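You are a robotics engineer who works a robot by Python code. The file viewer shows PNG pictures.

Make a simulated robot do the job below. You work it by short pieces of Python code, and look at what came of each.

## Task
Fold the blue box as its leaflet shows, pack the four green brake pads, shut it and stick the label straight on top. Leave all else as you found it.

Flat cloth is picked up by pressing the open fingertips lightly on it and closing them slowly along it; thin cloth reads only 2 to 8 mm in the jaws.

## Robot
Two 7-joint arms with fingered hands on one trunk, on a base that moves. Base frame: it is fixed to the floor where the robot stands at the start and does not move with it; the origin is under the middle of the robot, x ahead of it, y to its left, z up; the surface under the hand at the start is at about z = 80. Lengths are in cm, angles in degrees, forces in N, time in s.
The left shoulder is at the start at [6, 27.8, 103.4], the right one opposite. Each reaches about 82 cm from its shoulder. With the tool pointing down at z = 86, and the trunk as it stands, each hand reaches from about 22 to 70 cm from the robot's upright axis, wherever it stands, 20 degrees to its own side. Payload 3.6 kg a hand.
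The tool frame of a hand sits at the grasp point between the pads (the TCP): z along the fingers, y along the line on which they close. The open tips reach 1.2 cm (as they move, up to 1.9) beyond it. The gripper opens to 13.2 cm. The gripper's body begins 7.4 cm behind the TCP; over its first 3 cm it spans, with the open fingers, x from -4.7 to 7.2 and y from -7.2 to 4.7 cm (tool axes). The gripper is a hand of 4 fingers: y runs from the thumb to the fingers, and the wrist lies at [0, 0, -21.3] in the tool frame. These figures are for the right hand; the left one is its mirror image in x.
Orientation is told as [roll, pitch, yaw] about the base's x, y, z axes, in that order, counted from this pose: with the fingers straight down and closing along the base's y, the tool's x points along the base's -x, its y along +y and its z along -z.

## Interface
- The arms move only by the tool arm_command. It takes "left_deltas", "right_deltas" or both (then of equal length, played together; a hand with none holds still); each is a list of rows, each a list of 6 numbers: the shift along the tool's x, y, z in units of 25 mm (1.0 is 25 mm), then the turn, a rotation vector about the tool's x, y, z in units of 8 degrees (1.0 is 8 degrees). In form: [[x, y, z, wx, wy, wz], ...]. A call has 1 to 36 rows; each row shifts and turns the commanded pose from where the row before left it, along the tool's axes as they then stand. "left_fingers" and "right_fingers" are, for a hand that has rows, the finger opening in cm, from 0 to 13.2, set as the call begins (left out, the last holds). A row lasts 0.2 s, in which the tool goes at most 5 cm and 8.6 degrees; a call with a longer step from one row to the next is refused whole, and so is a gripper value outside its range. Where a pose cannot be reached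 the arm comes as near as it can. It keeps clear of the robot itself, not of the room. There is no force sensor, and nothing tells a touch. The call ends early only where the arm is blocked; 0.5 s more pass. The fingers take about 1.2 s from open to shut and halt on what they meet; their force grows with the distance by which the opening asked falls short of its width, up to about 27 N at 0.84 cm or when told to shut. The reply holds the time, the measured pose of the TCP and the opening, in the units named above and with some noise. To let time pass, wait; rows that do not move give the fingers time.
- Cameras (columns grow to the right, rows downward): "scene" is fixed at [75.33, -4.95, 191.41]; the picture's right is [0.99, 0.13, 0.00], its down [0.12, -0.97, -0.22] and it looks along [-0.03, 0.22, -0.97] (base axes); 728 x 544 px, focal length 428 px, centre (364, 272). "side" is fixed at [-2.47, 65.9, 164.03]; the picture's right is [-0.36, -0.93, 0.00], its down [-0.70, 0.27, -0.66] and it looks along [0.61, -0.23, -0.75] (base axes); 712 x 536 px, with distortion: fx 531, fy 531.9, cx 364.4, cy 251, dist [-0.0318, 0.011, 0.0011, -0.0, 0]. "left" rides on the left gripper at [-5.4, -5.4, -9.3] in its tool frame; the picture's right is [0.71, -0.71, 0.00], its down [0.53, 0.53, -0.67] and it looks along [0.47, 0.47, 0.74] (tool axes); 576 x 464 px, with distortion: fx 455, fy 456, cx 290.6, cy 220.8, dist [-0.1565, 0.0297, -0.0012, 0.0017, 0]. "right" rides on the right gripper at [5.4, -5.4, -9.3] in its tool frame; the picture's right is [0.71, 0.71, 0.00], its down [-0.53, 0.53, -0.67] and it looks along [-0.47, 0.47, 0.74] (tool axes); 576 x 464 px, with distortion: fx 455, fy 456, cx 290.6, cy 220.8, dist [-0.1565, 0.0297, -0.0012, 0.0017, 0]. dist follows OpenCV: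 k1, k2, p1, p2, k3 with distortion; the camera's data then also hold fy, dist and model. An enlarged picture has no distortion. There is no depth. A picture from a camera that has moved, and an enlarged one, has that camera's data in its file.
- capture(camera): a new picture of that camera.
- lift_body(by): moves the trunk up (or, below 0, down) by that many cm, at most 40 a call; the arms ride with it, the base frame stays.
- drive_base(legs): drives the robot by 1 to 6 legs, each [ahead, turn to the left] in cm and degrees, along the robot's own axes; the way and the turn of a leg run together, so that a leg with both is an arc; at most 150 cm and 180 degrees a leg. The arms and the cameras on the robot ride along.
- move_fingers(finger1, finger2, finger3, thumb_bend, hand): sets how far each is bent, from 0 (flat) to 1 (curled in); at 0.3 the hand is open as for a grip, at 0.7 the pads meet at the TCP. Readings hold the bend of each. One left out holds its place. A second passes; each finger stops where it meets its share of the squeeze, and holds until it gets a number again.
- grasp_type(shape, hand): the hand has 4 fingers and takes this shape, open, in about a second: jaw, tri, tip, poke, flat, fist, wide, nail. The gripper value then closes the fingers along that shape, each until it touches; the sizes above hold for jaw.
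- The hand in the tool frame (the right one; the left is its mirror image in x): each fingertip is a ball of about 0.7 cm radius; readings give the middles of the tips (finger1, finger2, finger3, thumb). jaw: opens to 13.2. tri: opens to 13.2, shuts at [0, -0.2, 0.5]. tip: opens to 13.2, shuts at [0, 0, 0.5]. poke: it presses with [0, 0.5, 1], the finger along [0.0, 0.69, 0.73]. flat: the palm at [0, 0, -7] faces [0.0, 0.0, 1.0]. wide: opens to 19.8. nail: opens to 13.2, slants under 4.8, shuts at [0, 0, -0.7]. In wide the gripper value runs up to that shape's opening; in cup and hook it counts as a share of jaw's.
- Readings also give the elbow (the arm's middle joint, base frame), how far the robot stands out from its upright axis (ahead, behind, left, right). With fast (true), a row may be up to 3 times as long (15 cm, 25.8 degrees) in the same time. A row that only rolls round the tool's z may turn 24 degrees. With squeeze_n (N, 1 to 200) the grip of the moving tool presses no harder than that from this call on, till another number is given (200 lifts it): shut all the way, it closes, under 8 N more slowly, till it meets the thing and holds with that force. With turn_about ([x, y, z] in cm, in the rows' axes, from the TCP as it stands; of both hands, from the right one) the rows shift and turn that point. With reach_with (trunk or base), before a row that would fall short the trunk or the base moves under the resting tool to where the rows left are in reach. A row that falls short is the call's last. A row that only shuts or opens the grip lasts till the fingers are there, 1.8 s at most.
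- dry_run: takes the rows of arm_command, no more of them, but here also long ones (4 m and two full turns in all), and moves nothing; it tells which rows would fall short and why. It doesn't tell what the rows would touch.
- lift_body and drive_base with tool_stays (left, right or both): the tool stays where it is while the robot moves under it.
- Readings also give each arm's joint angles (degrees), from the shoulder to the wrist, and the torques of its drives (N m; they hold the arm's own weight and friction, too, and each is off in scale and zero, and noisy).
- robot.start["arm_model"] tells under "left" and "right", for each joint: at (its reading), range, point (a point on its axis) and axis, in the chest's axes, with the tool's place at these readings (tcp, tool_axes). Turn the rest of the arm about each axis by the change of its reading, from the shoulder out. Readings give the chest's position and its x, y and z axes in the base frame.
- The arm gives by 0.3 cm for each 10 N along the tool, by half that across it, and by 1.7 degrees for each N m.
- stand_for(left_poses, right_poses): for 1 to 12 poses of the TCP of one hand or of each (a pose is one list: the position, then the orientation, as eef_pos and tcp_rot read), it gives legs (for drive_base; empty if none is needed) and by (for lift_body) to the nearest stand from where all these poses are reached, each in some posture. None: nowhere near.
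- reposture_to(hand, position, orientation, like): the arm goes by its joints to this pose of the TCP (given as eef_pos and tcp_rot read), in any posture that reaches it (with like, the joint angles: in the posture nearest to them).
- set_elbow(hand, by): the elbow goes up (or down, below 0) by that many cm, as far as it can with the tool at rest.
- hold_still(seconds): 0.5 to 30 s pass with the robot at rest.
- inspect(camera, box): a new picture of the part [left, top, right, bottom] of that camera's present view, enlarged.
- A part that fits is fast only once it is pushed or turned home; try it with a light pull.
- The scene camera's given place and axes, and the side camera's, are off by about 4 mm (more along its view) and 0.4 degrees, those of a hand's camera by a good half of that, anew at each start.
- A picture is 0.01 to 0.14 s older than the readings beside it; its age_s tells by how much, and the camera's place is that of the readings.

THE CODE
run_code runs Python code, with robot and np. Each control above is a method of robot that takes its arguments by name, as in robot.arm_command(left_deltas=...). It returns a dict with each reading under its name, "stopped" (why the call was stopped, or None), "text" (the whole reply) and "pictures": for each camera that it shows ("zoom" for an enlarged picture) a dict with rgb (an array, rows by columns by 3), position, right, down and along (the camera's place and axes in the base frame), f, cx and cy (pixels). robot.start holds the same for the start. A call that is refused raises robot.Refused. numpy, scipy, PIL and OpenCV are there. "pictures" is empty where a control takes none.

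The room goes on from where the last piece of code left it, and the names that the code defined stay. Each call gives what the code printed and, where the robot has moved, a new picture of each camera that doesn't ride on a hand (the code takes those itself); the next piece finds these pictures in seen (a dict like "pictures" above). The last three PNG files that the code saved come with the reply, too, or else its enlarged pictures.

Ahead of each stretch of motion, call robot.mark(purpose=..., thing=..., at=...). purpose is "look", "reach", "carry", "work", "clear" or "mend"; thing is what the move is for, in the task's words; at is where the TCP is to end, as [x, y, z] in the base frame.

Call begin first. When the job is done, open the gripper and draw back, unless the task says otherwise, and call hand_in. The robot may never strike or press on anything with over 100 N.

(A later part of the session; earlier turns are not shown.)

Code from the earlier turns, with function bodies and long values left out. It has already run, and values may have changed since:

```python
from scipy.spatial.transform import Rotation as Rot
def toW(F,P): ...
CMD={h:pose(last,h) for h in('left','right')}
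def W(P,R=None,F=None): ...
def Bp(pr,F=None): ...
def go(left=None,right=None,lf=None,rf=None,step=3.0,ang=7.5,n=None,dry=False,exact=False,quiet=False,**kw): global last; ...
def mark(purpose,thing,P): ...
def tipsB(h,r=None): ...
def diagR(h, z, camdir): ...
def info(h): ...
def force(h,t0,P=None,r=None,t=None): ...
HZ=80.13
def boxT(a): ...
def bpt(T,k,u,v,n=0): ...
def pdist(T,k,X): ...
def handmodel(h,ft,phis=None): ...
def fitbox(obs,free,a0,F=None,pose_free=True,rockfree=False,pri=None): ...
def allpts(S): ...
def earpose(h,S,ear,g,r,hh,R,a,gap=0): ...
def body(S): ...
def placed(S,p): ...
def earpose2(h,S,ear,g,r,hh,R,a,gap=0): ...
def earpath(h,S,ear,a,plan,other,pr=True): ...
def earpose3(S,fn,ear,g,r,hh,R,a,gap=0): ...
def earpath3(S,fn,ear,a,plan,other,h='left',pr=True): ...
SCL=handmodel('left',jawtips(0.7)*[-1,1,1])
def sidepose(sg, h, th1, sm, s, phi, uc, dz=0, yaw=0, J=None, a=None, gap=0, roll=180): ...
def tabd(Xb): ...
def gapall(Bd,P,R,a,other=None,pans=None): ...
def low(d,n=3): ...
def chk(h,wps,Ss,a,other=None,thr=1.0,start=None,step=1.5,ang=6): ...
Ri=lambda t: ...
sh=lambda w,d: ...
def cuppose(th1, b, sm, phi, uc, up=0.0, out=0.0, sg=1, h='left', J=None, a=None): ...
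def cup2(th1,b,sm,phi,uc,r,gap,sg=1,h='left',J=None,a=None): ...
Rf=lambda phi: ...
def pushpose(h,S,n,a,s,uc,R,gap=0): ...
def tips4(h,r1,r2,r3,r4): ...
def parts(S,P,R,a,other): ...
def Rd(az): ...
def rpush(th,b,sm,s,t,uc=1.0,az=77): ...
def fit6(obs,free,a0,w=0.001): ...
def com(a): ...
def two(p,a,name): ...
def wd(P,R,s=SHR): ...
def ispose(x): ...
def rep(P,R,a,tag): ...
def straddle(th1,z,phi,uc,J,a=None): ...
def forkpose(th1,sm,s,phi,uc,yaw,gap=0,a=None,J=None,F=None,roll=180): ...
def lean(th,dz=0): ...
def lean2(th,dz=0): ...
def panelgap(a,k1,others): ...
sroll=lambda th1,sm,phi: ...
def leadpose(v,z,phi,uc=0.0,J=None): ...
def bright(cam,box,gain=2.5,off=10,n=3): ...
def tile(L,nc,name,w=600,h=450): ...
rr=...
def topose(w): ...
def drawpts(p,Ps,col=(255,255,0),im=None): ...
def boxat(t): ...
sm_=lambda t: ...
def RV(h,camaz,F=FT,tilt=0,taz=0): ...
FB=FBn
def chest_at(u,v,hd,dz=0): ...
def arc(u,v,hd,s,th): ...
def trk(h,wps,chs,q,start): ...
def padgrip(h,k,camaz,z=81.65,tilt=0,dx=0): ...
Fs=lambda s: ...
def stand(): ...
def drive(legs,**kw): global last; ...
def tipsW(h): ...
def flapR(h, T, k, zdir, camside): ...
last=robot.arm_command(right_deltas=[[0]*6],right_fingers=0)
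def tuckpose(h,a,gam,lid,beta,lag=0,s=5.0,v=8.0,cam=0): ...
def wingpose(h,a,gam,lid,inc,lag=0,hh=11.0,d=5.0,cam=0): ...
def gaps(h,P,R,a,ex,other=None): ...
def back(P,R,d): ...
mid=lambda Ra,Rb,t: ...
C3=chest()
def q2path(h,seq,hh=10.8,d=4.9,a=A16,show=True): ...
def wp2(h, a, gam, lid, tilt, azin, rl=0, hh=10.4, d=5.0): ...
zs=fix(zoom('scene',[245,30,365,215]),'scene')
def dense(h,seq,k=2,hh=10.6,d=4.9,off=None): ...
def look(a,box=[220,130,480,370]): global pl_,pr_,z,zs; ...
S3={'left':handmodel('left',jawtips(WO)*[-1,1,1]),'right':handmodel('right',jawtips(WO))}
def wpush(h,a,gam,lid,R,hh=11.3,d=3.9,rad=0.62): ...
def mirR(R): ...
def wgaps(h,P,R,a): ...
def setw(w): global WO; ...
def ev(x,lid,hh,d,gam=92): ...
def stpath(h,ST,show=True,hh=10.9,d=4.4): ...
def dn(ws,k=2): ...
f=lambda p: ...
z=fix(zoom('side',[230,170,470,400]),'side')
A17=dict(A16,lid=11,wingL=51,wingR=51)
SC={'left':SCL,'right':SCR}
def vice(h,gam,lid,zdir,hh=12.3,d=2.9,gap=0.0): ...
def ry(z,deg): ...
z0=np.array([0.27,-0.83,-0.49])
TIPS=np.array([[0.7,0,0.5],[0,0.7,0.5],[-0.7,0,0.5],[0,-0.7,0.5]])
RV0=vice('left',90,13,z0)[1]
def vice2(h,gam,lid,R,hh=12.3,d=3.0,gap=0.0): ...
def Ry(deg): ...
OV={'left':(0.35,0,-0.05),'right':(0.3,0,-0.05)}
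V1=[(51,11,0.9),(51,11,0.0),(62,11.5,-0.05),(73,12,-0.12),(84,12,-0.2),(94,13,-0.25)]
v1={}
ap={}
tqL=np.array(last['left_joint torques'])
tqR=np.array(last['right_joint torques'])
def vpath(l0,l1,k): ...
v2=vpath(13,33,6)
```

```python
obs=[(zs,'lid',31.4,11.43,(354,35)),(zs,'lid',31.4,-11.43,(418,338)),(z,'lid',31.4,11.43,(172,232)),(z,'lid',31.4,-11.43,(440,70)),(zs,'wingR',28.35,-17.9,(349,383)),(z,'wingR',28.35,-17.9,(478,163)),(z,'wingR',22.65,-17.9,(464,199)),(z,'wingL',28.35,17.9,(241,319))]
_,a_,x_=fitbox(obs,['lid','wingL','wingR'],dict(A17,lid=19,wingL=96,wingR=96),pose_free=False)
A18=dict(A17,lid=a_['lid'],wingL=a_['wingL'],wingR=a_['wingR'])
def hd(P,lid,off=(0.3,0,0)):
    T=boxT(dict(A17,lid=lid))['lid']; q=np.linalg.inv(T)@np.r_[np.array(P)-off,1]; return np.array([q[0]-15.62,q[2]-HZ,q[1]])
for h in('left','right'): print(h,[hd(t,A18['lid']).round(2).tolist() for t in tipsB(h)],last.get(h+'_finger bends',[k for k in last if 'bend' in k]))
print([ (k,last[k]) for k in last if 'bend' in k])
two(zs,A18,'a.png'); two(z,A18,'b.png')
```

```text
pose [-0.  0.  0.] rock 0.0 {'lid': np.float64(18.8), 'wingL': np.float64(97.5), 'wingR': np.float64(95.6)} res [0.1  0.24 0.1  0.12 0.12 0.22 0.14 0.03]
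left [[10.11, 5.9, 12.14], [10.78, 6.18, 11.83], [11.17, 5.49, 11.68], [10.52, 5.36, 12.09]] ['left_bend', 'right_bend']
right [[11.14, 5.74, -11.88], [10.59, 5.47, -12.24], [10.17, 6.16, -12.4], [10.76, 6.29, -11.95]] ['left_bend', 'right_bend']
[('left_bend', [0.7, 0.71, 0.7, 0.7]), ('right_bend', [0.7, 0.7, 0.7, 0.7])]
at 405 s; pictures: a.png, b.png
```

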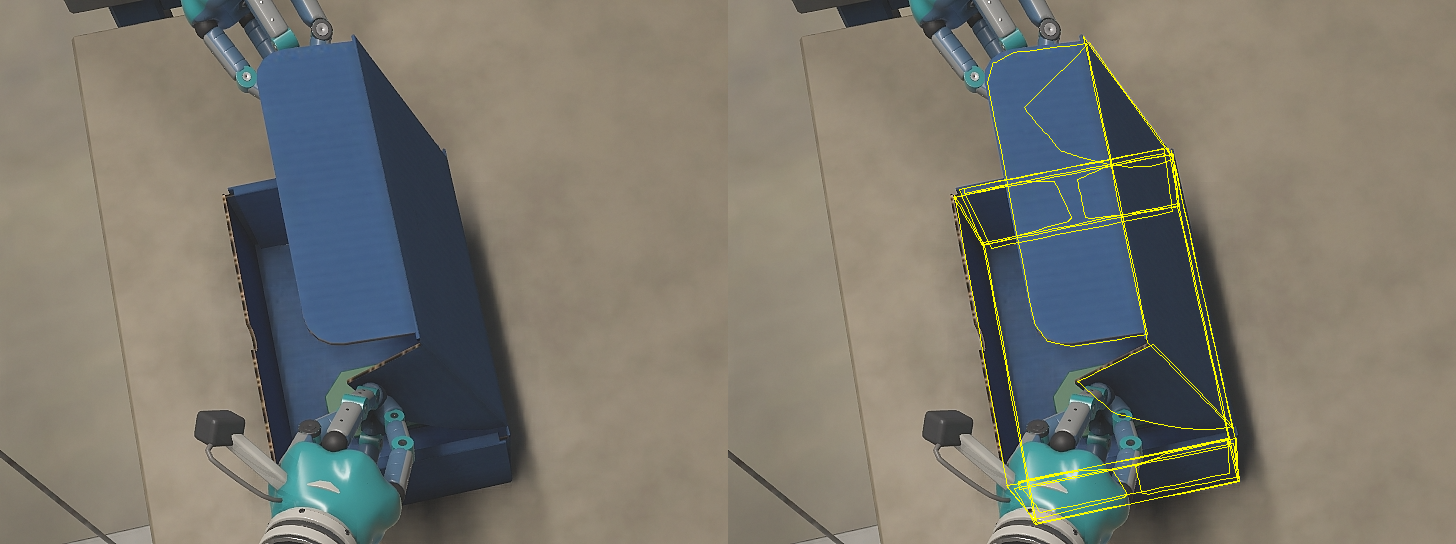

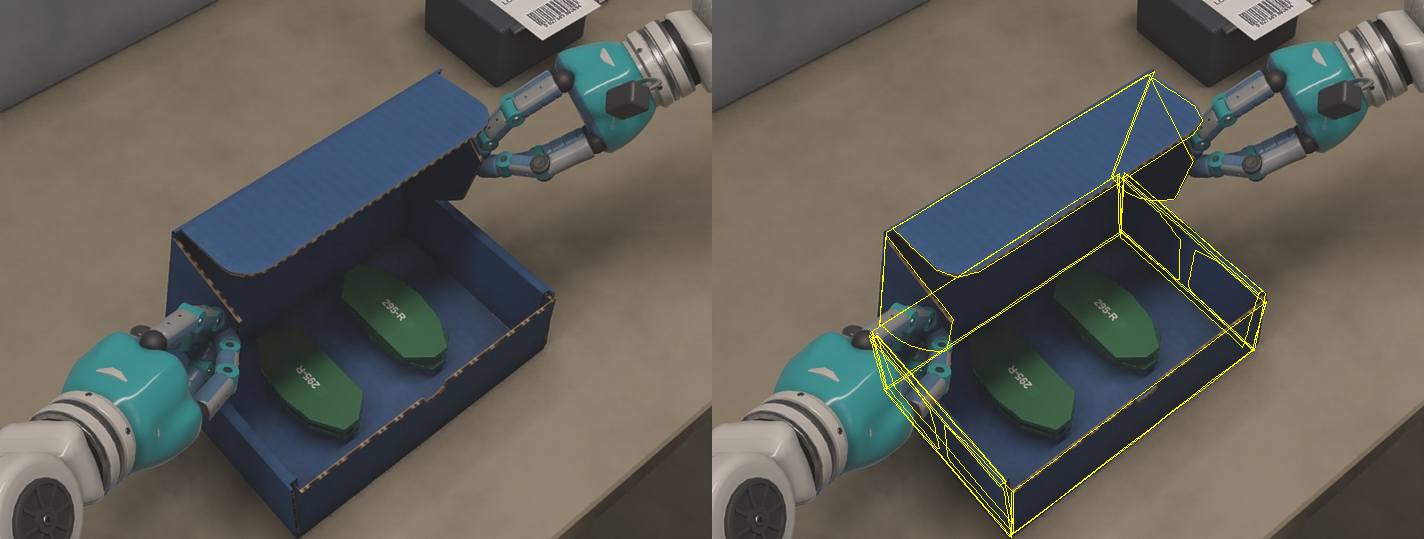

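```python
A18['tuck']=66
def lidM(lid):
    M=boxT(dict(A18,lid=lid))['lid']; return np.stack([M[:3,0],M[:3,2],np.array([0,1.,0])],1),(M@np.array([15.62,0,HZ,1]))[:3]   # columns h,d,v ; hinge point
FT2=np.array([[0.54,-0.04,0.57],[0,7.3,0.5],[-0.63,0.02,0.54],[-0.02,-0.41,0.58]]); SH=handmodel('right',FT2)
def hookR(y,zg,lid):
    M,_=lidM(lid); y=M@np.array(y,float); y/=np.linalg.norm(y); z=M@np.array(zg,float); z-=y*(z@y); z/=np.linalg.norm(z); return np.stack([np.cross(y,z),y,z],1)
P0,R0_=Bp(CMD['right']); F1=P0+R0_@FT2[0]; OFF=np.array([0.3,0,-0.05])
print(F1,hd(F1,18.8,OFF),lidM(18.8)[0].T@R0_)
def hook(c,R,lid):
    M,H=lidM(lid); return H+M@np.array(c,float)+OFF-R@FT2[0]
L0=A18['lid']; c0=hd(F1,L0,OFF)
RM=hookR((0.1,-0.99,0.06),(-0.58,0,0.81),L0); RA=hookR((0.2,-0.91,0.37),(-0.63,0.18,0.755),L0); L1=L0+6; RB=hookR((0.34,-0.68,0.65),(-0.72,0.25,0.63),L1)
def rep(P,R,lid,a=None):
    a=dict(a or A18,lid=lid); T=boxT(a); o={}
    for f in SH:
        B=SH[f]; X=B[:,:3]@R.T+P-OFF; o[f]=min((round(float((pdist(T,k,X)-B[:,3]).min()),2),k) for k in('lid','wingR','tuck','brR','sideR','front'))
    print(lid,P.round(2),R[:,2].round(2),'f1',hd(P+R@FT2[0],lid,OFF).round(2),'f2',hd(P+R@FT2[1],lid,OFF).round(2),{k:v for k,v in o.items() if v[0]<2})
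HK=[]
for R,l in((R0_,L0),(mid(R0_,RM,.5),L0),(RM,L0),(mid(RM,RA,.35),L0),(mid(RM,RA,.7),L0),(RA,L0),(mid(RA,RB,.5),L0+2.7),(RB,L1)):
    P=F1-R@FT2[0]; rep(P,R,round(l,1)); HK.append(W(P,R))
c1_=hd(F1,L1,OFF); dn_=[]
for l in(35,45,56.5):
    R=Ry(l-L1)@RB; P=hook(c1_,R,l); rep(P,R,l); dn_.append(W(P,R))
trk('right',[HK[2],HK[5],HK[7]]+dn_,C3,np.array(last['right_joint angles']),CMD['right'])
```

```text
[  0.23 -11.78  96.81] [ 11.23   5.59 -11.78] [[ 0.83 -0.24 -0.51]
 [-0.4  -0.89 -0.23]
 [ 0.4  -0.4   0.83]]
18.8 [ -0.02 -12.48  96.56] [ 0.37  0.83 -0.42] f1 [ 11.23   5.59 -11.78] f2 [  9.07  -0.69 -14.96] {'f1': (0.06, 'wingR'), 'f3': (0.59, 'wingR'), 'th': (0.16, 'wingR')}
18.8 [  0.17 -12.55  96.63] [ 0.26  0.84 -0.48] f1 [ 11.23   5.59 -11.78] f2 [ 10.33  -1.52 -13.44] {'f1': (0.05, 'wingR'), 'f2': (1.67, 'lid'), 'f3': (0.7, 'wingR'), 'th': (0.3, 'wingR')}
18.8 [  0.35 -12.56  96.74] [ 0.17  0.81 -0.56] f1 [ 11.23   5.59 -11.78] f2 [ 11.57  -1.76 -11.71] {'f1': (0.04, 'wingR'), 'f2': (0.85, 'lid'), 'f3': (0.73, 'wingR'), 'th': (0.4, 'wingR')}
18.8 [  0.43 -12.54  96.78] [ 0.11  0.8  -0.59] f1 [ 11.23   5.59 -11.78] f2 [ 11.85  -1.69 -10.9 ] {'f1': (0.04, 'wingR'), 'f2': (0.62, 'lid'), 'f3': (0.71, 'wingR'), 'th': (0.44, 'wingR')}
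18.8 [  0.51 -12.52  96.83] [ 0.06  0.78 -0.62] f1 [ 11.23   5.59 -11.78] f2 [ 12.12  -1.52 -10.09] {'f1': (0.03, 'wingR'), 'f2': (0.42, 'lid'), 'f3': (0.67, 'wingR'), 'th': (0.46, 'wingR')}
18.8 [  0.57 -12.49  96.87] [ 0.01  0.76 -0.65] f1 [ 11.23   5.59 -11.78] f2 [12.33 -1.29 -9.42] {'f1': (0.03, 'wingR'), 'f2': (0.17, 'lid'), 'f3': (0.63, 'wingR'), 'th': (0.48, 'wingR')}
21.5 [  0.65 -12.43  96.99] [ 0.02  0.7  -0.71] f1 [ 11.48   5.06 -11.78] f2 [13.22 -1.19 -8.3 ] {'f1': (-0.03, 'wingR'), 'f2': (0.07, 'lid'), 'f3': (0.5, 'wingR'), 'th': (0.44, 'wingR')}
24.8 [  0.69 -12.34  97.11] [ 0.04  0.64 -0.77] f1 [ 11.75   4.39 -11.78] f2 [13.97 -0.99 -7.28] {'f1': (-0.1, 'wingR'), 'f2': (0.11, 'lid'), 'f3': (0.32, 'wingR'), 'th': (0.37, 'wingR')}
35 [ -0.87 -12.34  95.53] [ 0.18  0.64 -0.75] f1 [ 11.75   4.39 -11.78] f2 [13.97 -0.99 -7.28] {'f1': (-0.1, 'wingR'), 'f2': (0.1, 'lid'), 'f3': (0.32, 'wingR'), 'th': (0.37, 'wingR')}
45 [ -2.1  -12.34  93.74] [ 0.31  0.64 -0.7 ] f1 [ 11.75   4.39 -11.78] f2 [13.97 -0.99 -7.28] {'f1': (-0.1, 'wingR'), 'f2': (0.1, 'lid'), 'f3': (0.32, 'wingR'), 'th': (0.37, 'wingR')}
56.5 [ -3.11 -12.34  91.46] [ 0.44  0.64 -0.63] f1 [ 11.75   4.39 -11.78] f2 [13.97 -0.99 -7.28] {'f1': (-0.1, 'wingR'), 'f2': (0.1, 'lid'), 'f3': (0.32, 'wingR'), 'th': (0.37, 'wingR')}
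right [ -1.3 -18.8  96.7] q [ 67.  59. -52.  98. 114. -49.  26.] err 0.0 sh [-49. -36. 109.] elbow [-25. -57. 105.] wrist [ -5. -36. 109.] d 43.9
right [ -1.1 -18.8  96.9] q [ 72.  53. -52.  87. 117. -65.   7.] err 0.0 sh [-49. -36. 109.] elbow [-23. -54. 106.] wrist [ -1. -35. 111.] d 47.5
right [ -1.  -18.6  97.1] q [ 77.  52. -54.  88. 109. -69. -10.] err 0.0 sh [-49. -36. 109.] elbow [-22. -52. 108.] wrist [ -2. -32. 113.] d 47.2
right [ -2.5 -18.6  95.5] q [ 72.  57. -54. 101.  99. -60.  -7.] err 0.0 sh [-49. -36. 109.] elbow [-24. -55. 107.] wrist [ -6. -32. 111.] d 42.7
right [ -3.8 -18.6  93.7] q [ 68.  60. -55. 111.  86. -51.  -2.] err 0.0 sh [-49. -36. 109.] elbow [-25. -57. 106.] wrist [-10. -32. 109.] d 38.8
right [ -4.8 -18.6  91.5] q [ 61.  61. -55. 120.  66. -45.   4.] err 0.0 sh [-49. -36. 108.] elbow [-27. -58. 103.] wrist [-14. -32. 105.] d 35.2
at 405 s; pictures: none, as the robot has not moved
```

```python
mark('mend','blue box lid',HK[-1][0])
r=robot.move_fingers(finger2=0.3,hand='right'); last=r; info('right')
t2=np.array(last['right_fingertips'])[1]
if abs(t2[1]-7.3)<0.6 and abs(t2[2]-0.5)<0.6:
    r=go(right=HK[1:],step=1.5,ang=6)
    info('right'); info('left')
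look(dict(A18,lid=L1),[230,170,470,400])
```

```text
right tips [[0.16, -11.9, 96.58], [4.82, -13.4, 96.05], [-0.02, -12.43, 95.85], [-0.37, -11.98, 96.29]] tool [[0.41, 0.0, 0.63], [0.05, 4.86, 1.34], [-0.5, 0.03, 0.43], [0.03, -0.46, 0.49]] tq [10.75, 5.06, 4.91, 2.34, 0.23, 0.65, -0.05]
at 406 s; pictures: scene, side, a.png, b.png, c.png
```

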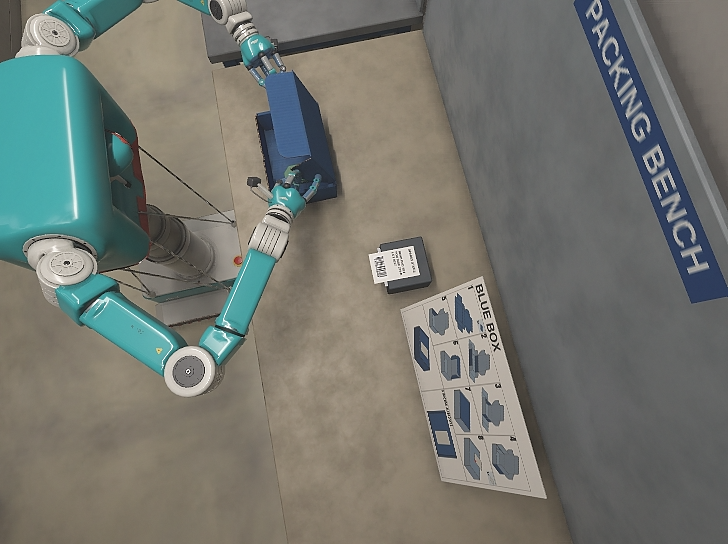

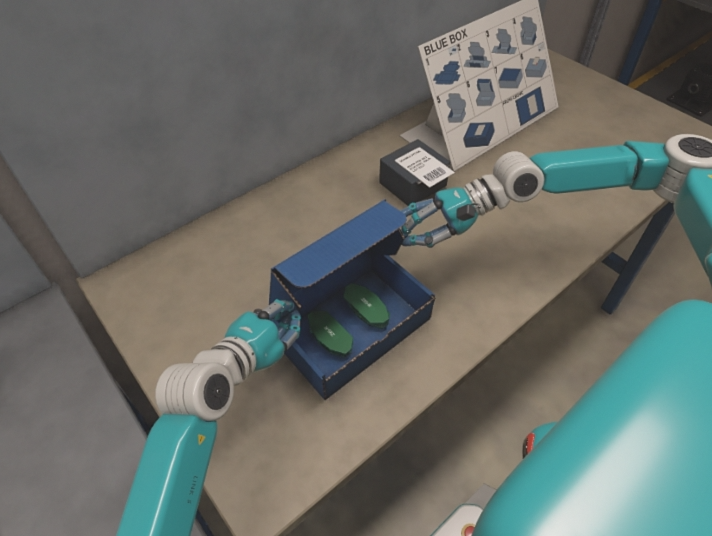

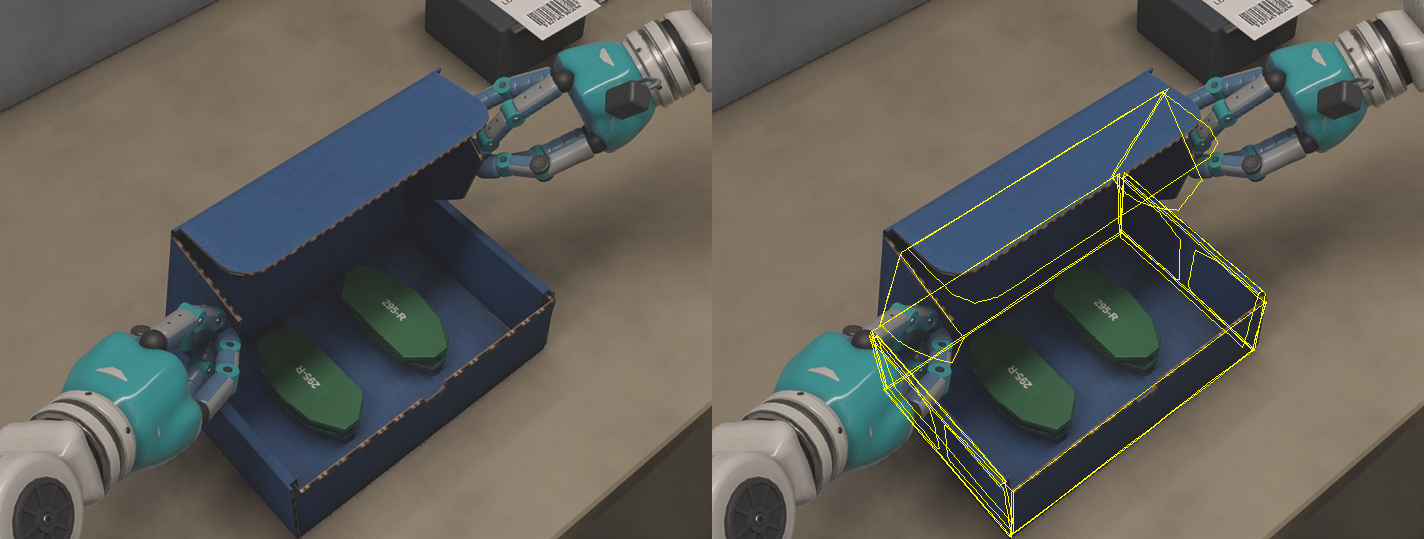

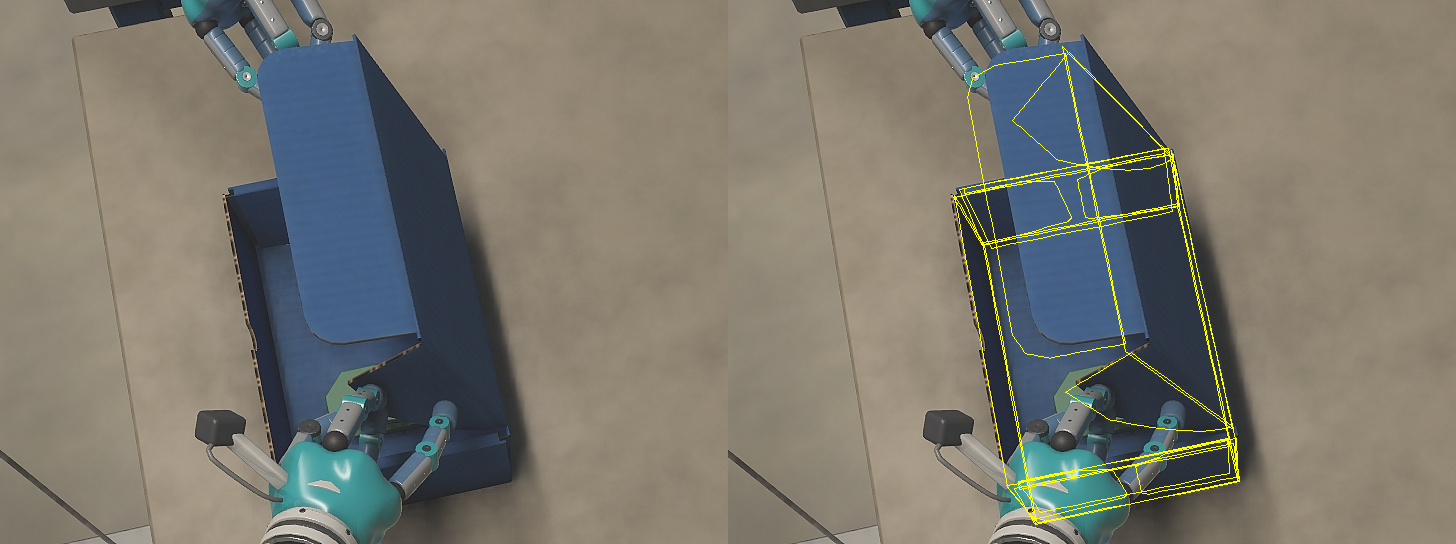

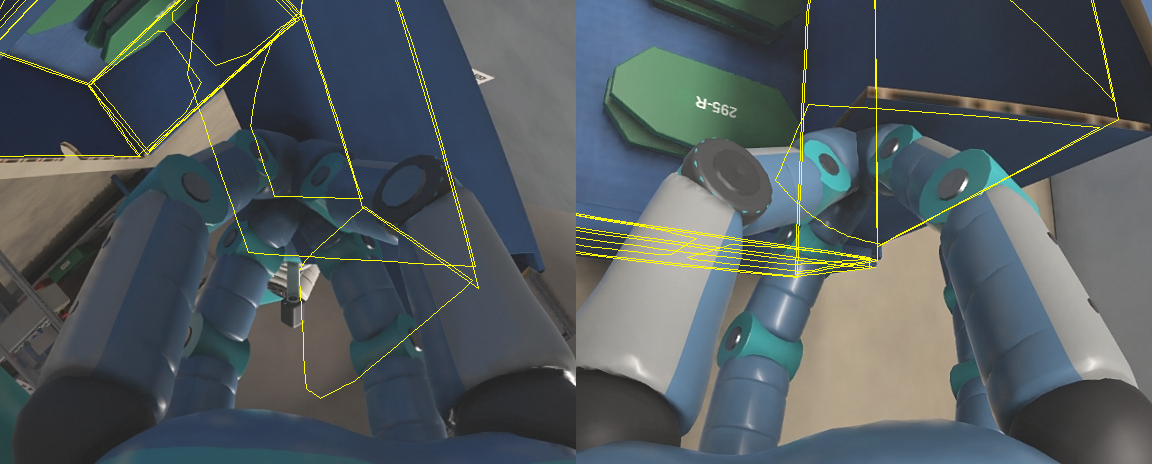

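```python
print(last['text']); rr=robot.capture(camera='right'); print(rr['right_fingertips'],rr['right_bend'])
```

```text
time: 406.0
left_eef_pos: [45.16, 60.62, 96.5]
left_tcp_rot: [-1.9, 64.7, 131.0]
left_gripper_width: 0.0
left_shape: jaw
left_bend: [0.7, 0.71, 0.7, 0.7]
left_fingertips: [[-0.59, -0.02, 0.61], [-0.03, 0.51, 0.46], [0.63, 0.05, 0.54], [-0.02, -0.38, 0.57]]
left_joint angles: [51.5, 60.5, -39.5, 106.4, -77.3, 40.8, 61.3]
left_joint torques: [10.79, 6.48, 8.36, 2.29, 0.35, -0.35, 0.01]
left_elbow: [5.66, 85.91, 100.58]
right_eef_pos: [53.28, 37.01, 96.48]
right_tcp_rot: [2.7, 64.8, -91.7]
right_gripper_width: 0.02
right_shape: fingers
right_bend: [0.71, 0.44, 0.71, 0.7]
right_fingertips: [[0.41, 0.0, 0.63], [0.05, 4.86, 1.34], [-0.5, 0.03, 0.43], [0.03, -0.46, 0.49]]
right_joint angles: [65.4, 66.2, -60.1, 110.1, 102.9, -25.5, 69.1]
right_joint torques: [10.75, 5.06, 4.91, 2.34, 0.23, 0.65, -0.05]
right_elbow: [42.31, -9.49, 106.35]
trunk travel left (down, up): [-35.5, 32.1]
robot x, y, heading: [-0.05, 29.5, 20.2]
stands out: [58.2, 25.0, 58.6, 57.8]
chest position: [1.57, 29.78, 107.79]
chest axes: [[0.9359, 0.3469, -0.0607], [-0.3475, 0.9377, 0.0], [0.0569, 0.0211, 0.9982]]
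Traceback (most recent call last):
  File "code285", line 1, in <module>
    print(last['text']); rr=robot.capture(camera='right'); print(rr['right_fingertips'],rr['right_bend'])
                                                                 ~~^^^^^^^^^^^^^^^^^^^^
KeyError: 'right_fingertips'
at 406 s; pictures: none, as the robot has not moved
```

```python
r=robot.dry_run(right_deltas=[[0,0,0,0,0,0]]); print(r['text'])
t=np.array(eval(r['text'].split('(base frame): ')[-1])); P,R=CMD['right']; print((t-P)@R)
```

```text
every row is in reach
right fingertips at the last pose, as now bent (base frame): [[53.3, 37.8, 96.7], [58.1, 37.9, 96.1], [53.3, 37.3, 95.9], [52.8, 37.6, 96.4]]
[[ 0.41 -0.09  0.54]
 [-0.05  4.68  1.21]
 [-0.53 -0.08  0.43]
 [ 0.04 -0.58  0.45]]
at 406 s; pictures: scene, side
```

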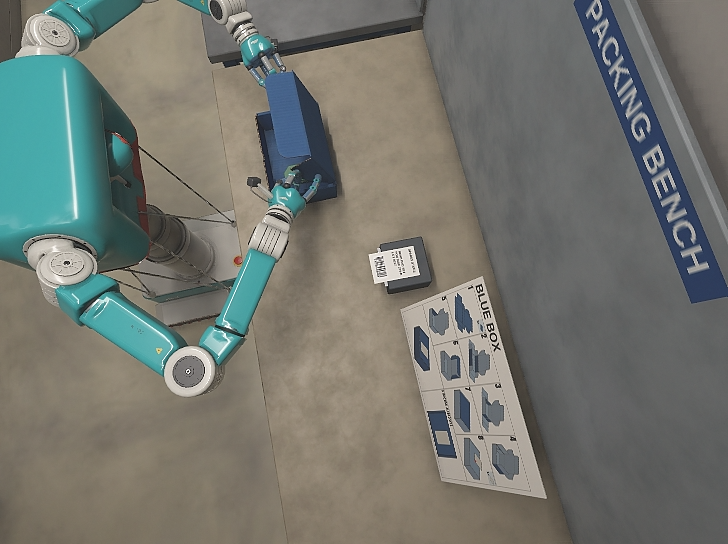

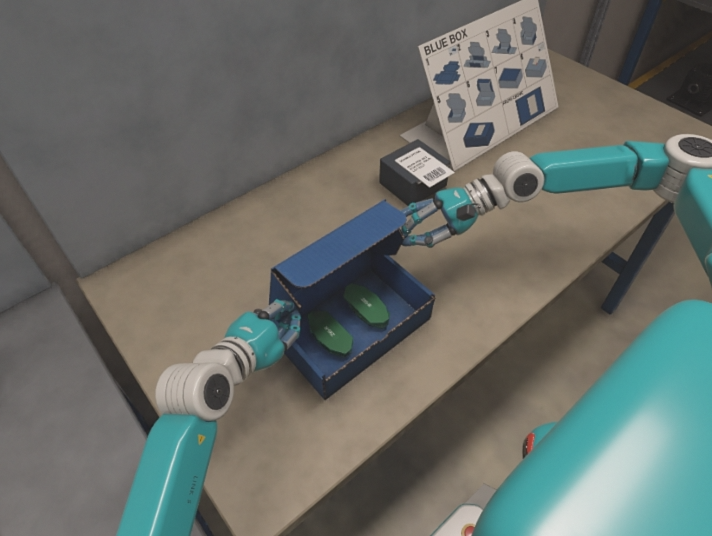

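```python
r=robot.move_fingers(finger2=0.3,hand='right'); last=r; info('right'); print(last['right_bend'])
t2=np.array(last['right_fingertips'])[1]
if abs(t2[1]-7.3)<0.5 and abs(t2[2]-0.5)<0.5:
    r=go(right=HK[1:],step=1.5,ang=6)
    info('right'); info('left')
look(dict(A18,lid=L1),[230,170,470,400])
```

```text
right tips [[0.16, -11.9, 96.58], [6.59, -15.08, 96.43], [-0.02, -12.43, 95.85], [-0.37, -11.98, 96.29]] tool [[0.41, 0.0, 0.63], [0.0, 7.16, 0.45], [-0.5, 0.03, 0.43], [0.03, -0.46, 0.49]] tq [10.72, 5.24, 4.99, 2.62, 0.25, 0.56, 0.03]
[0.71, 0.3, 0.71, 0.7]
left B [ 0.1  12.38 96.54] err [ 0.07 -0.11 -0.02] ang 0.4 w 0.0 q [51, 60, -40, 106, -77, 41, 61]
right B [  0.84 -12.48  97.1 ] err [ 0.15 -0.13 -0.01] ang 0.3 w 0.02 q [76, 52, -53, 89, 108, -70, -10]
right tips [[0.51, -11.9, 96.74], [4.46, -7.55, 100.85], [1.16, -12.31, 96.62], [0.6, -12.45, 96.47]] tool [[0.41, 0.0, 0.63], [0.0, 7.16, 0.45], [-0.35, -0.01, 0.49], [0.03, -0.46, 0.49]] tq [13.94, 2.99, 4.89, 3.29, 0.72, 0.51, -0.17]
left tips [[0.25, 12.12, 95.75], [-0.21, 11.81, 96.31], [0.35, 11.66, 96.88], [0.65, 12.06, 96.28]] tool [[-0.59, -0.02, 0.61], [-0.03, 0.51, 0.46], [0.63, 0.05, 0.54], [-0.02, -0.38, 0.57]] tq [11.28, 6.4, 8.6, 1.62, 0.29, -0.52, 0.02]
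at 410 s; pictures: scene, side, a.png, b.png, c.png
```

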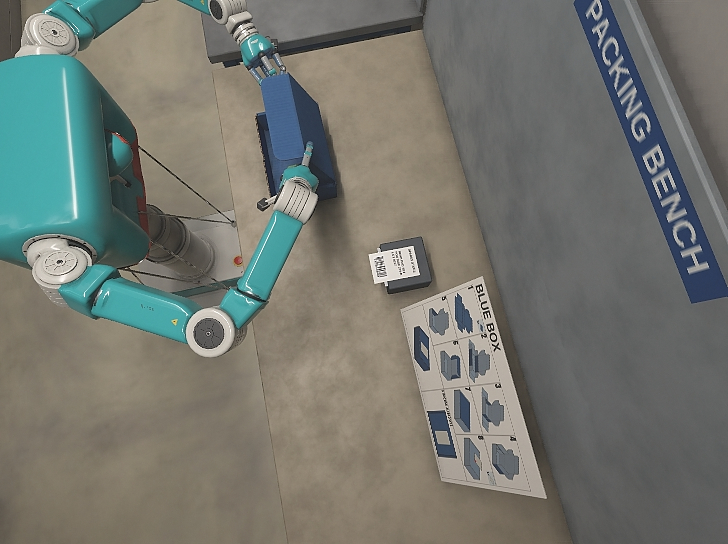

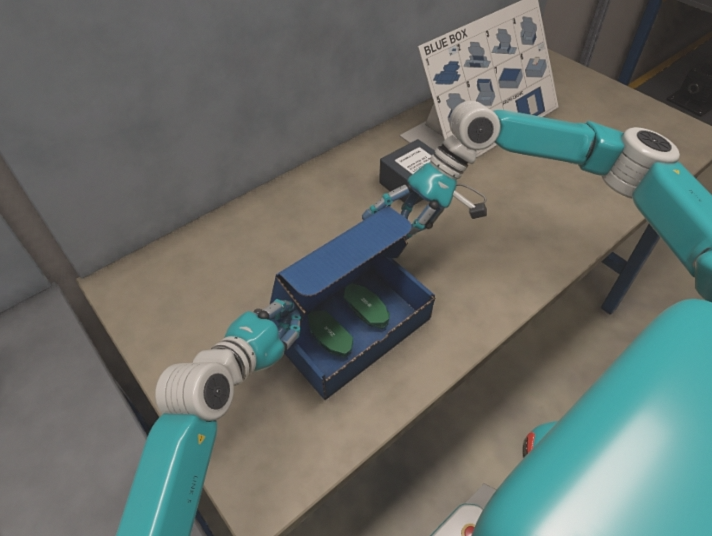

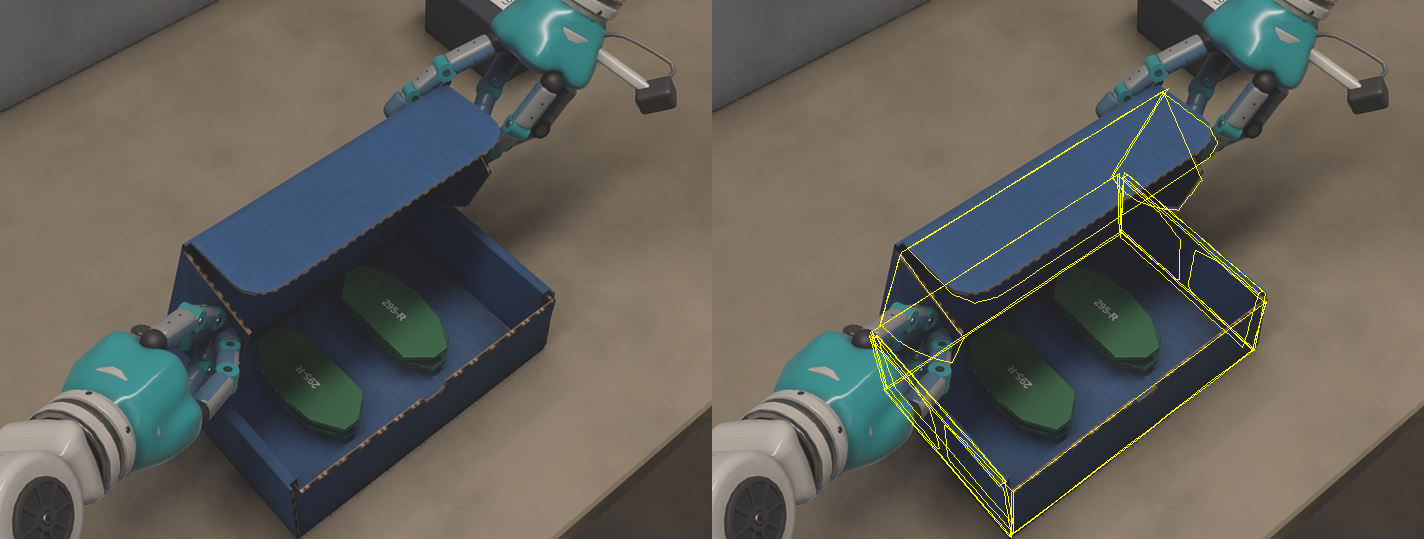

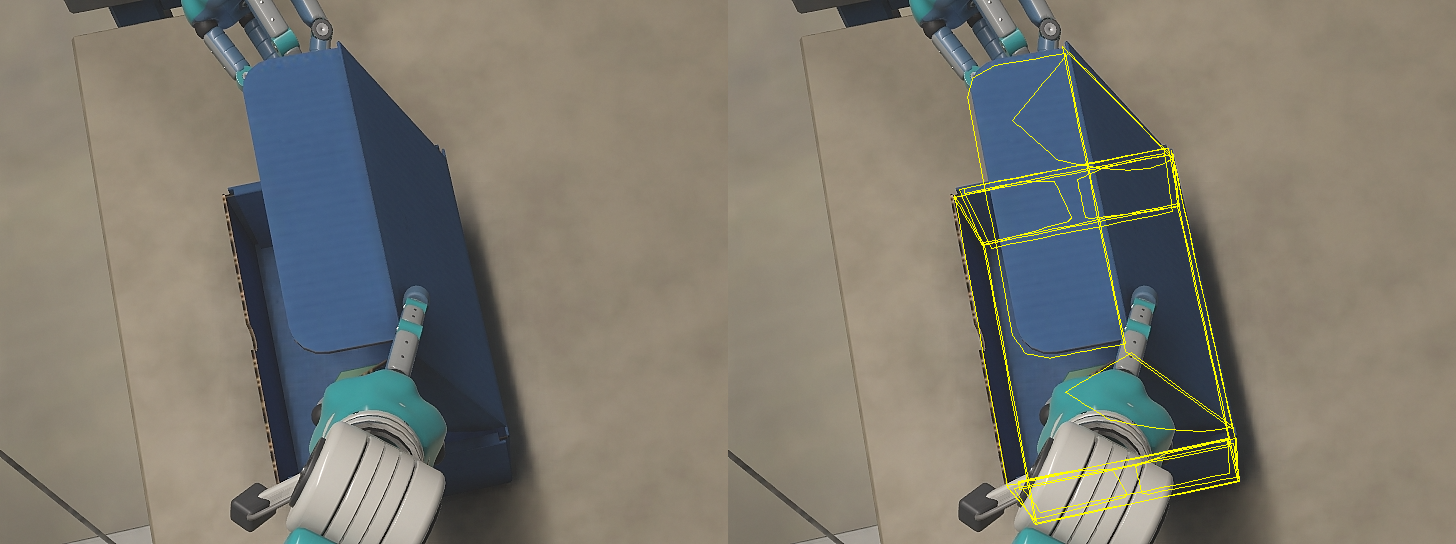

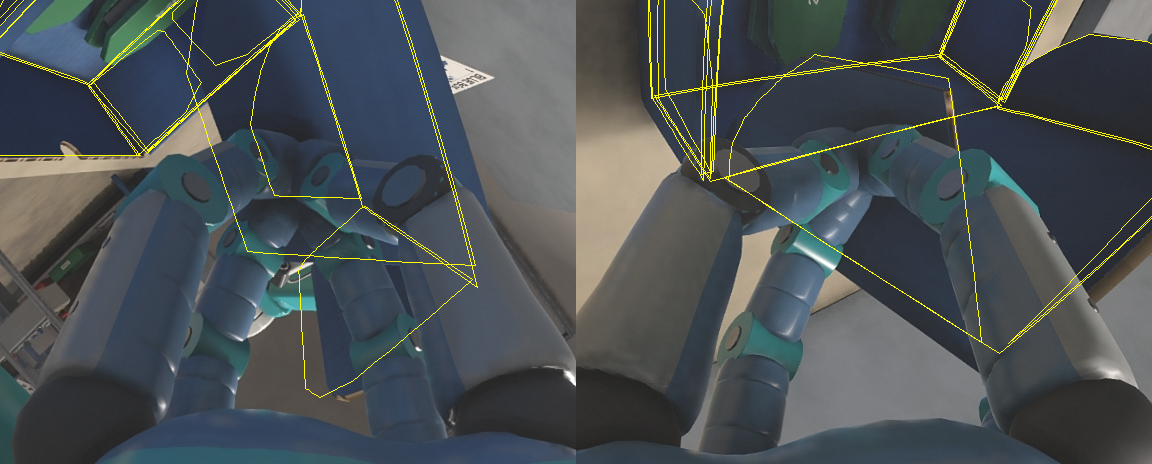

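```python
PL0,RL0=Bp(CMD['left']); PR0,RR0=Bp(CMD['right']); H0=lidM(20)[1]+OFF
tL=np.array([0.3,0.28,0.5])
def arcp(dl):
    Rl=Ry(dl*0.6)@RL0; cl=H0+Ry(dl)@(PL0+RL0@tL-H0)
    return W(cl-Rl@tL,Rl),W(H0+Ry(dl)@(PR0-H0),Ry(dl)@RR0)
for dl in(16,25,33):
    wl_,wr_=arcp(dl); a=dict(A18,lid=23.7+dl)
    print(dl,low(gapall(allpts(SCL),*Bp(sh(wl_,-OFF)),a),4),low(gapall(allpts(SH),*Bp(sh(wr_,-OFF)),a),4))
tqL=np.array(last['left_joint torques']); tqR=np.array(last['right_joint torques'])
mark('work','blue box lid',arcp(33)[1][0])
ws=[arcp(dl) for dl in np.linspace(0,16,6)[1:]]
r=go(left=[w[0] for w in ws],right=[w[1] for w in ws],exact=True)
info('right'); info('left')
look(dict(A18,lid=39.7),[230,170,470,400])
```

```text
16 [(-0.06, 'wingL'), (2.13, 'tuck'), (2.95, 'lid'), (3.8, 'brL')] [(-0.17, 'lid'), (-0.12, 'tuck'), (-0.08, 'wingR'), (5.3, 'brR')]
25 [(-0.07, 'wingL'), (2.12, 'brL'), (2.12, 'sideL'), (2.13, 'tuck')] [(-0.17, 'lid'), (-0.12, 'tuck'), (-0.08, 'wingR'), (3.58, 'brR')]
33 [(-0.07, 'wingL'), (0.59, 'brL'), (0.59, 'sideL'), (0.83, 'inL')] [(-0.17, 'lid'), (-0.12, 'tuck'), (-0.08, 'wingR'), (1.96, 'brR')]
left B [-2.28 12.32 93.74] err [-0.17 -0.16 -0.07] ang 0.2 w 0.0 q [44, 63, -40, 114, -85, 31, 58]
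right B [ -1.66 -12.32  94.56] err [-0.04  0.02  0.03] ang 0.4 w 0.02 q [70, 59, -54, 108, 92, -56, -3]
right tips [[-1.88, -11.75, 94.12], [0.86, -7.3, 99.0], [-1.22, -12.16, 94.18], [-1.72, -12.29, 93.89]] tool [[0.41, 0.0, 0.63], [-0.01, 7.13, 0.64], [-0.35, -0.01, 0.49], [0.03, -0.46, 0.49]] tq [9.88, 4.75, 3.6, 2.77, 0.15, 0.19, -0.02]
left tips [[-2.0, 12.06, 92.98], [-2.55, 11.75, 93.46], [-2.04, 11.69, 94.09], [-1.7, 12.01, 93.58]] tool [[-0.59, -0.02, 0.61], [-0.03, 0.51, 0.46], [0.57, -0.03, 0.51], [-0.02, -0.38, 0.57]] tq [9.98, 7.2, 8.91, 2.75, 0.24, -0.67, 0.09]
at 412 s; pictures: scene, side, a.png, b.png, c.png
```

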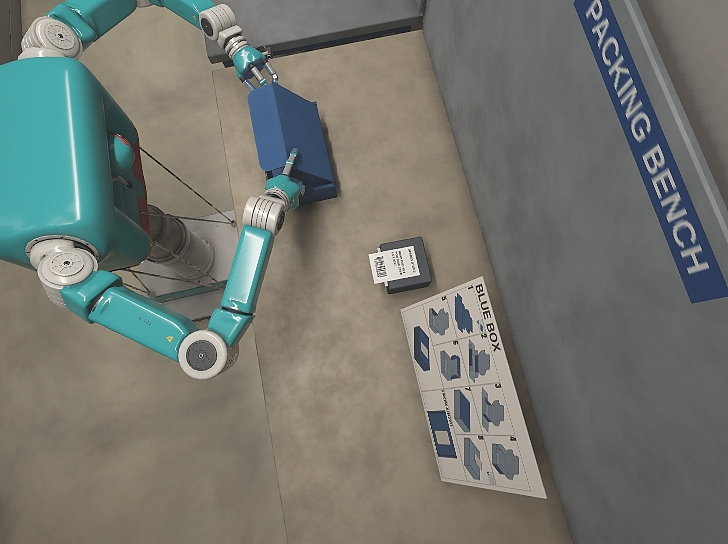

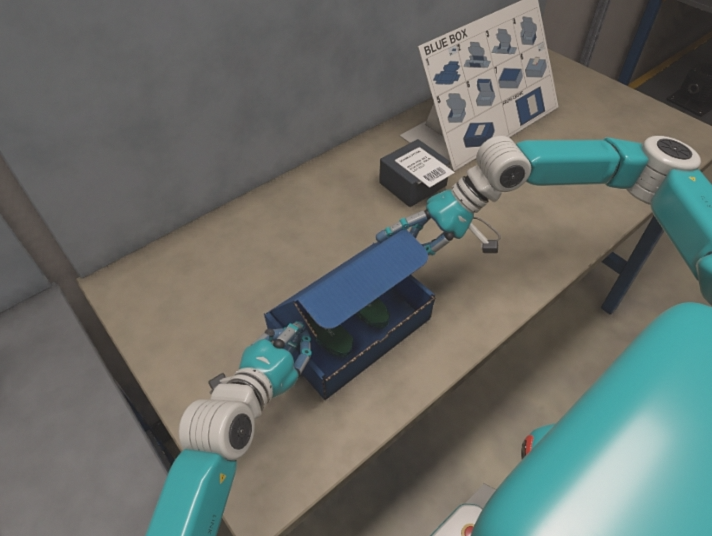

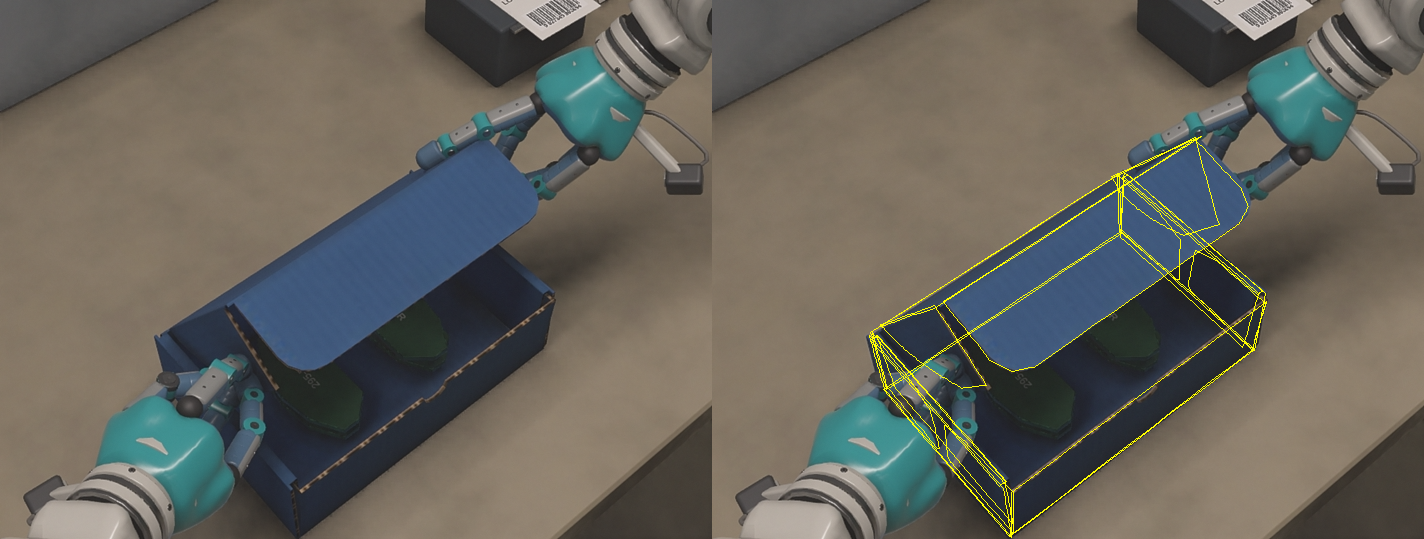

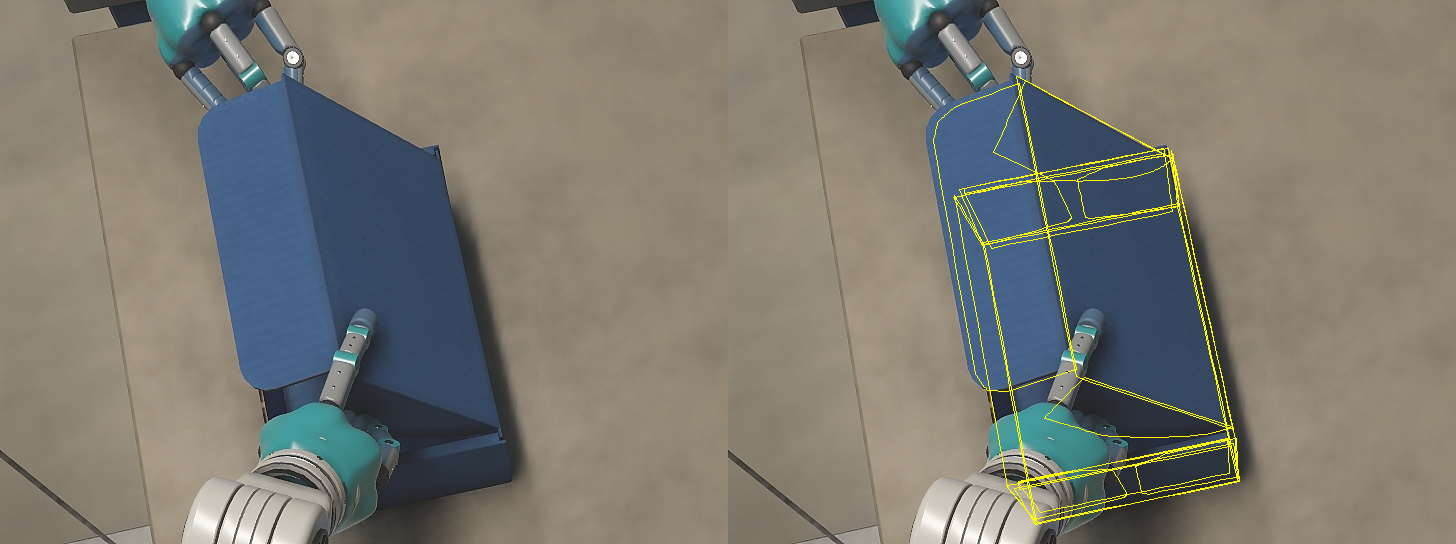

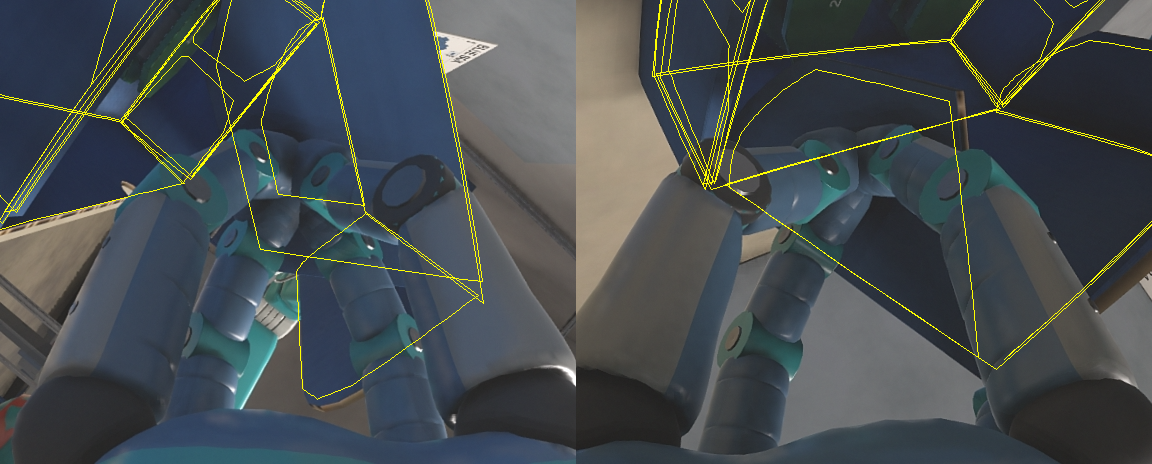

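```python
def touch(k,u,v,a,R,gap=0.0,rad=0.72):
    T=boxT(a); n=-T[k][:3,2]; C=bpt(T,k,u,v,-(0.12+rad+gap)); X=TIPS@R.T; dd=X@n; w_=np.exp(-(dd-dd.min())/0.15); c=(X*w_[:,None]).sum(0)/w_.sum()
    P=C-c; return P-n*((X+P-C)@n).min()
A19=dict(A18,wingL=88,wingR=88,tuck=65)
DR=np.array([0,7.15,0.55]); FT2=np.array([[0.41,0,0.63],DR,[-0.35,0,0.49],[0.03,-0.46,0.49]]); SH=handmodel('right',FT2)
LB=40.0-16   # lid = LB+dl
Pq,Rq=Bp(arcp(26)[1]); D26=Pq+Rq@DR; print('driver',hd(D26,LB+26,OFF))
def Rx(deg): return Rot.from_euler('x',deg,degrees=True).as_matrix()
def drv(lid,t,hh=None,dd=-0.88):
    R=Rx(-26*t)@Rq; c=hd(D26,LB+26,OFF); c[1]=c[1]+(dd-c[1])*t; c[0]=c[0]-0.8*t
    M,H=lidM(lid); return H+M@c+OFF-R@DR,R
for l,t in((50,0),(51.5,.35),(53,.7),(54.5,1),(62,1),(68.6,1),(73,1),(76,1)):
    P,R=drv(l,t); print(l,P.round(2),R[:,2].round(2),low(gapall(allpts(SH),P-OFF,R,dict(A19,lid=l,tuck=97 if l>55 else 65)),4))
zT=np.array([0.6,-0.5,-0.62]); RT=diagR('left',zT,(0.64,0.77,0))
TK=[(54.5,65,5.2,0.8),(54.5,65,5.2,0),(54.5,78,5.2,-0.05),(54.5,90,5.2,-0.15),(54.5,102,5.2,-0.25),(60,101,5.0,-0.2),(65,99,4.7,-0.2),(68.6,98,4.4,-0.2),(71,97.5,3.8,-0.15),(73,97,3.3,-0.15)]
for l,g,s,e in TK:
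    a=dict(A19,lid=l,tuck=g); P=touch('tuck',31.4+s,0.5,a,RT); tip=bpt(boxT(a),'tuck',38.3,0)
    print(l,g,P.round(2),'tip',tip.round(2),low(gapall(allpts(SCL),P,RT,a,placed(SH,(drv(l,1)[0]-OFF,drv(l,1)[1]))),3))
```

```text
driver [13.9  -0.69 -7.34]
50 [ -2.67 -12.34  92.62] [ 0.38  0.64 -0.67] [(-14.97, 'table'), (-0.87, 'wingR'), (-0.2, 'lid'), (0.16, 'base')]
51.5 [ -2.67 -13.05  93.08] [ 0.38  0.53 -0.76] [(-18.75, 'table'), (-0.36, 'lid'), (-0.36, 'wingL'), (-0.33, 'base')]
53 [ -2.65 -13.62  93.65] [ 0.38  0.4  -0.84] [(-21.63, 'table'), (-0.89, 'back'), (-0.77, 'lid'), (-0.75, 'base')]
54.5 [ -2.66 -13.97  94.17] [ 0.38  0.28 -0.88] [(-22.16, 'table'), (-0.93, 'brR'), (-0.89, 'inR'), (-0.83, 'base')]
62 [ -3.73 -13.97  92.82] [ 0.38  0.28 -0.88] [(-21.1, 'table'), (-0.85, 'wingR'), (-0.8, 'inR'), (-0.74, 'base')]
68.6 [ -4.51 -13.97  91.53] [ 0.38  0.28 -0.88] [(-20.32, 'table'), (-0.88, 'efR'), (-0.81, 'base'), (-0.77, 'inR')]
73 [ -4.94 -13.97  90.62] [ 0.38  0.28 -0.88] [(-20.57, 'table'), (-0.88, 'efR'), (-0.83, 'inR'), (-0.65, 'wingR')]
76 [ -5.2  -13.97  89.98] [ 0.38  0.28 -0.88] [(-21.21, 'table'), (-0.88, 'efR'), (-0.87, 'inR'), (-0.62, 'wingR')]
54.5 65 [-9.35  0.29 96.48] tip [-10.14   0.    94.25] [(-0.19, 'tuck'), (3.26, 'lid'), (6.85, 'wingL')]
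54.5 65 [-9.35  0.29 96.48] tip [-10.14   0.    94.25] [(-0.19, 'tuck'), (3.26, 'lid'), (6.85, 'wingL')]
54.5 78 [-8.95  0.27 95.33] tip [-9.28  0.   92.94] [(-0.17, 'tuck'), (2.82, 'lid'), (5.8, 'wingL')]
54.5 90 [-8.41  0.33 94.27] tip [-8.24  0.   91.94] [(-0.15, 'tuck'), (2.42, 'lid'), (4.76, 'wingL')]
54.5 102 [-7.73  0.44 93.29] tip [-7.02  0.   91.17] [(-0.16, 'tuck'), (1.89, 'lid'), (3.69, 'wingL')]
60 101 [-8.25  0.48 91.94] tip [-7.4   0.   89.72] [(-0.19, 'tuck'), (1.55, 'lid'), (2.76, 'front')]
65 99 [-8.64  0.5  90.86] tip [-7.75  0.   88.4 ] [(-0.2, 'tuck'), (1.24, 'lid'), (1.66, 'front')]
68.6 98 [-8.81  0.51 90.12] tip [-7.88  0.   87.42] [(-0.21, 'tuck'), (0.91, 'front'), (0.96, 'lid')]
71 97.5 [-8.8   0.52 90.01] tip [-7.92  0.   86.75] [(-0.23, 'tuck'), (0.63, 'lid'), (0.8, 'front')]
73 97 [-8.8   0.53 89.92] tip [-7.93  0.   86.19] [(-0.25, 'tuck'), (0.38, 'lid'), (0.71, 'front')]
at 412 s; pictures: none, as the robot has not moved
```

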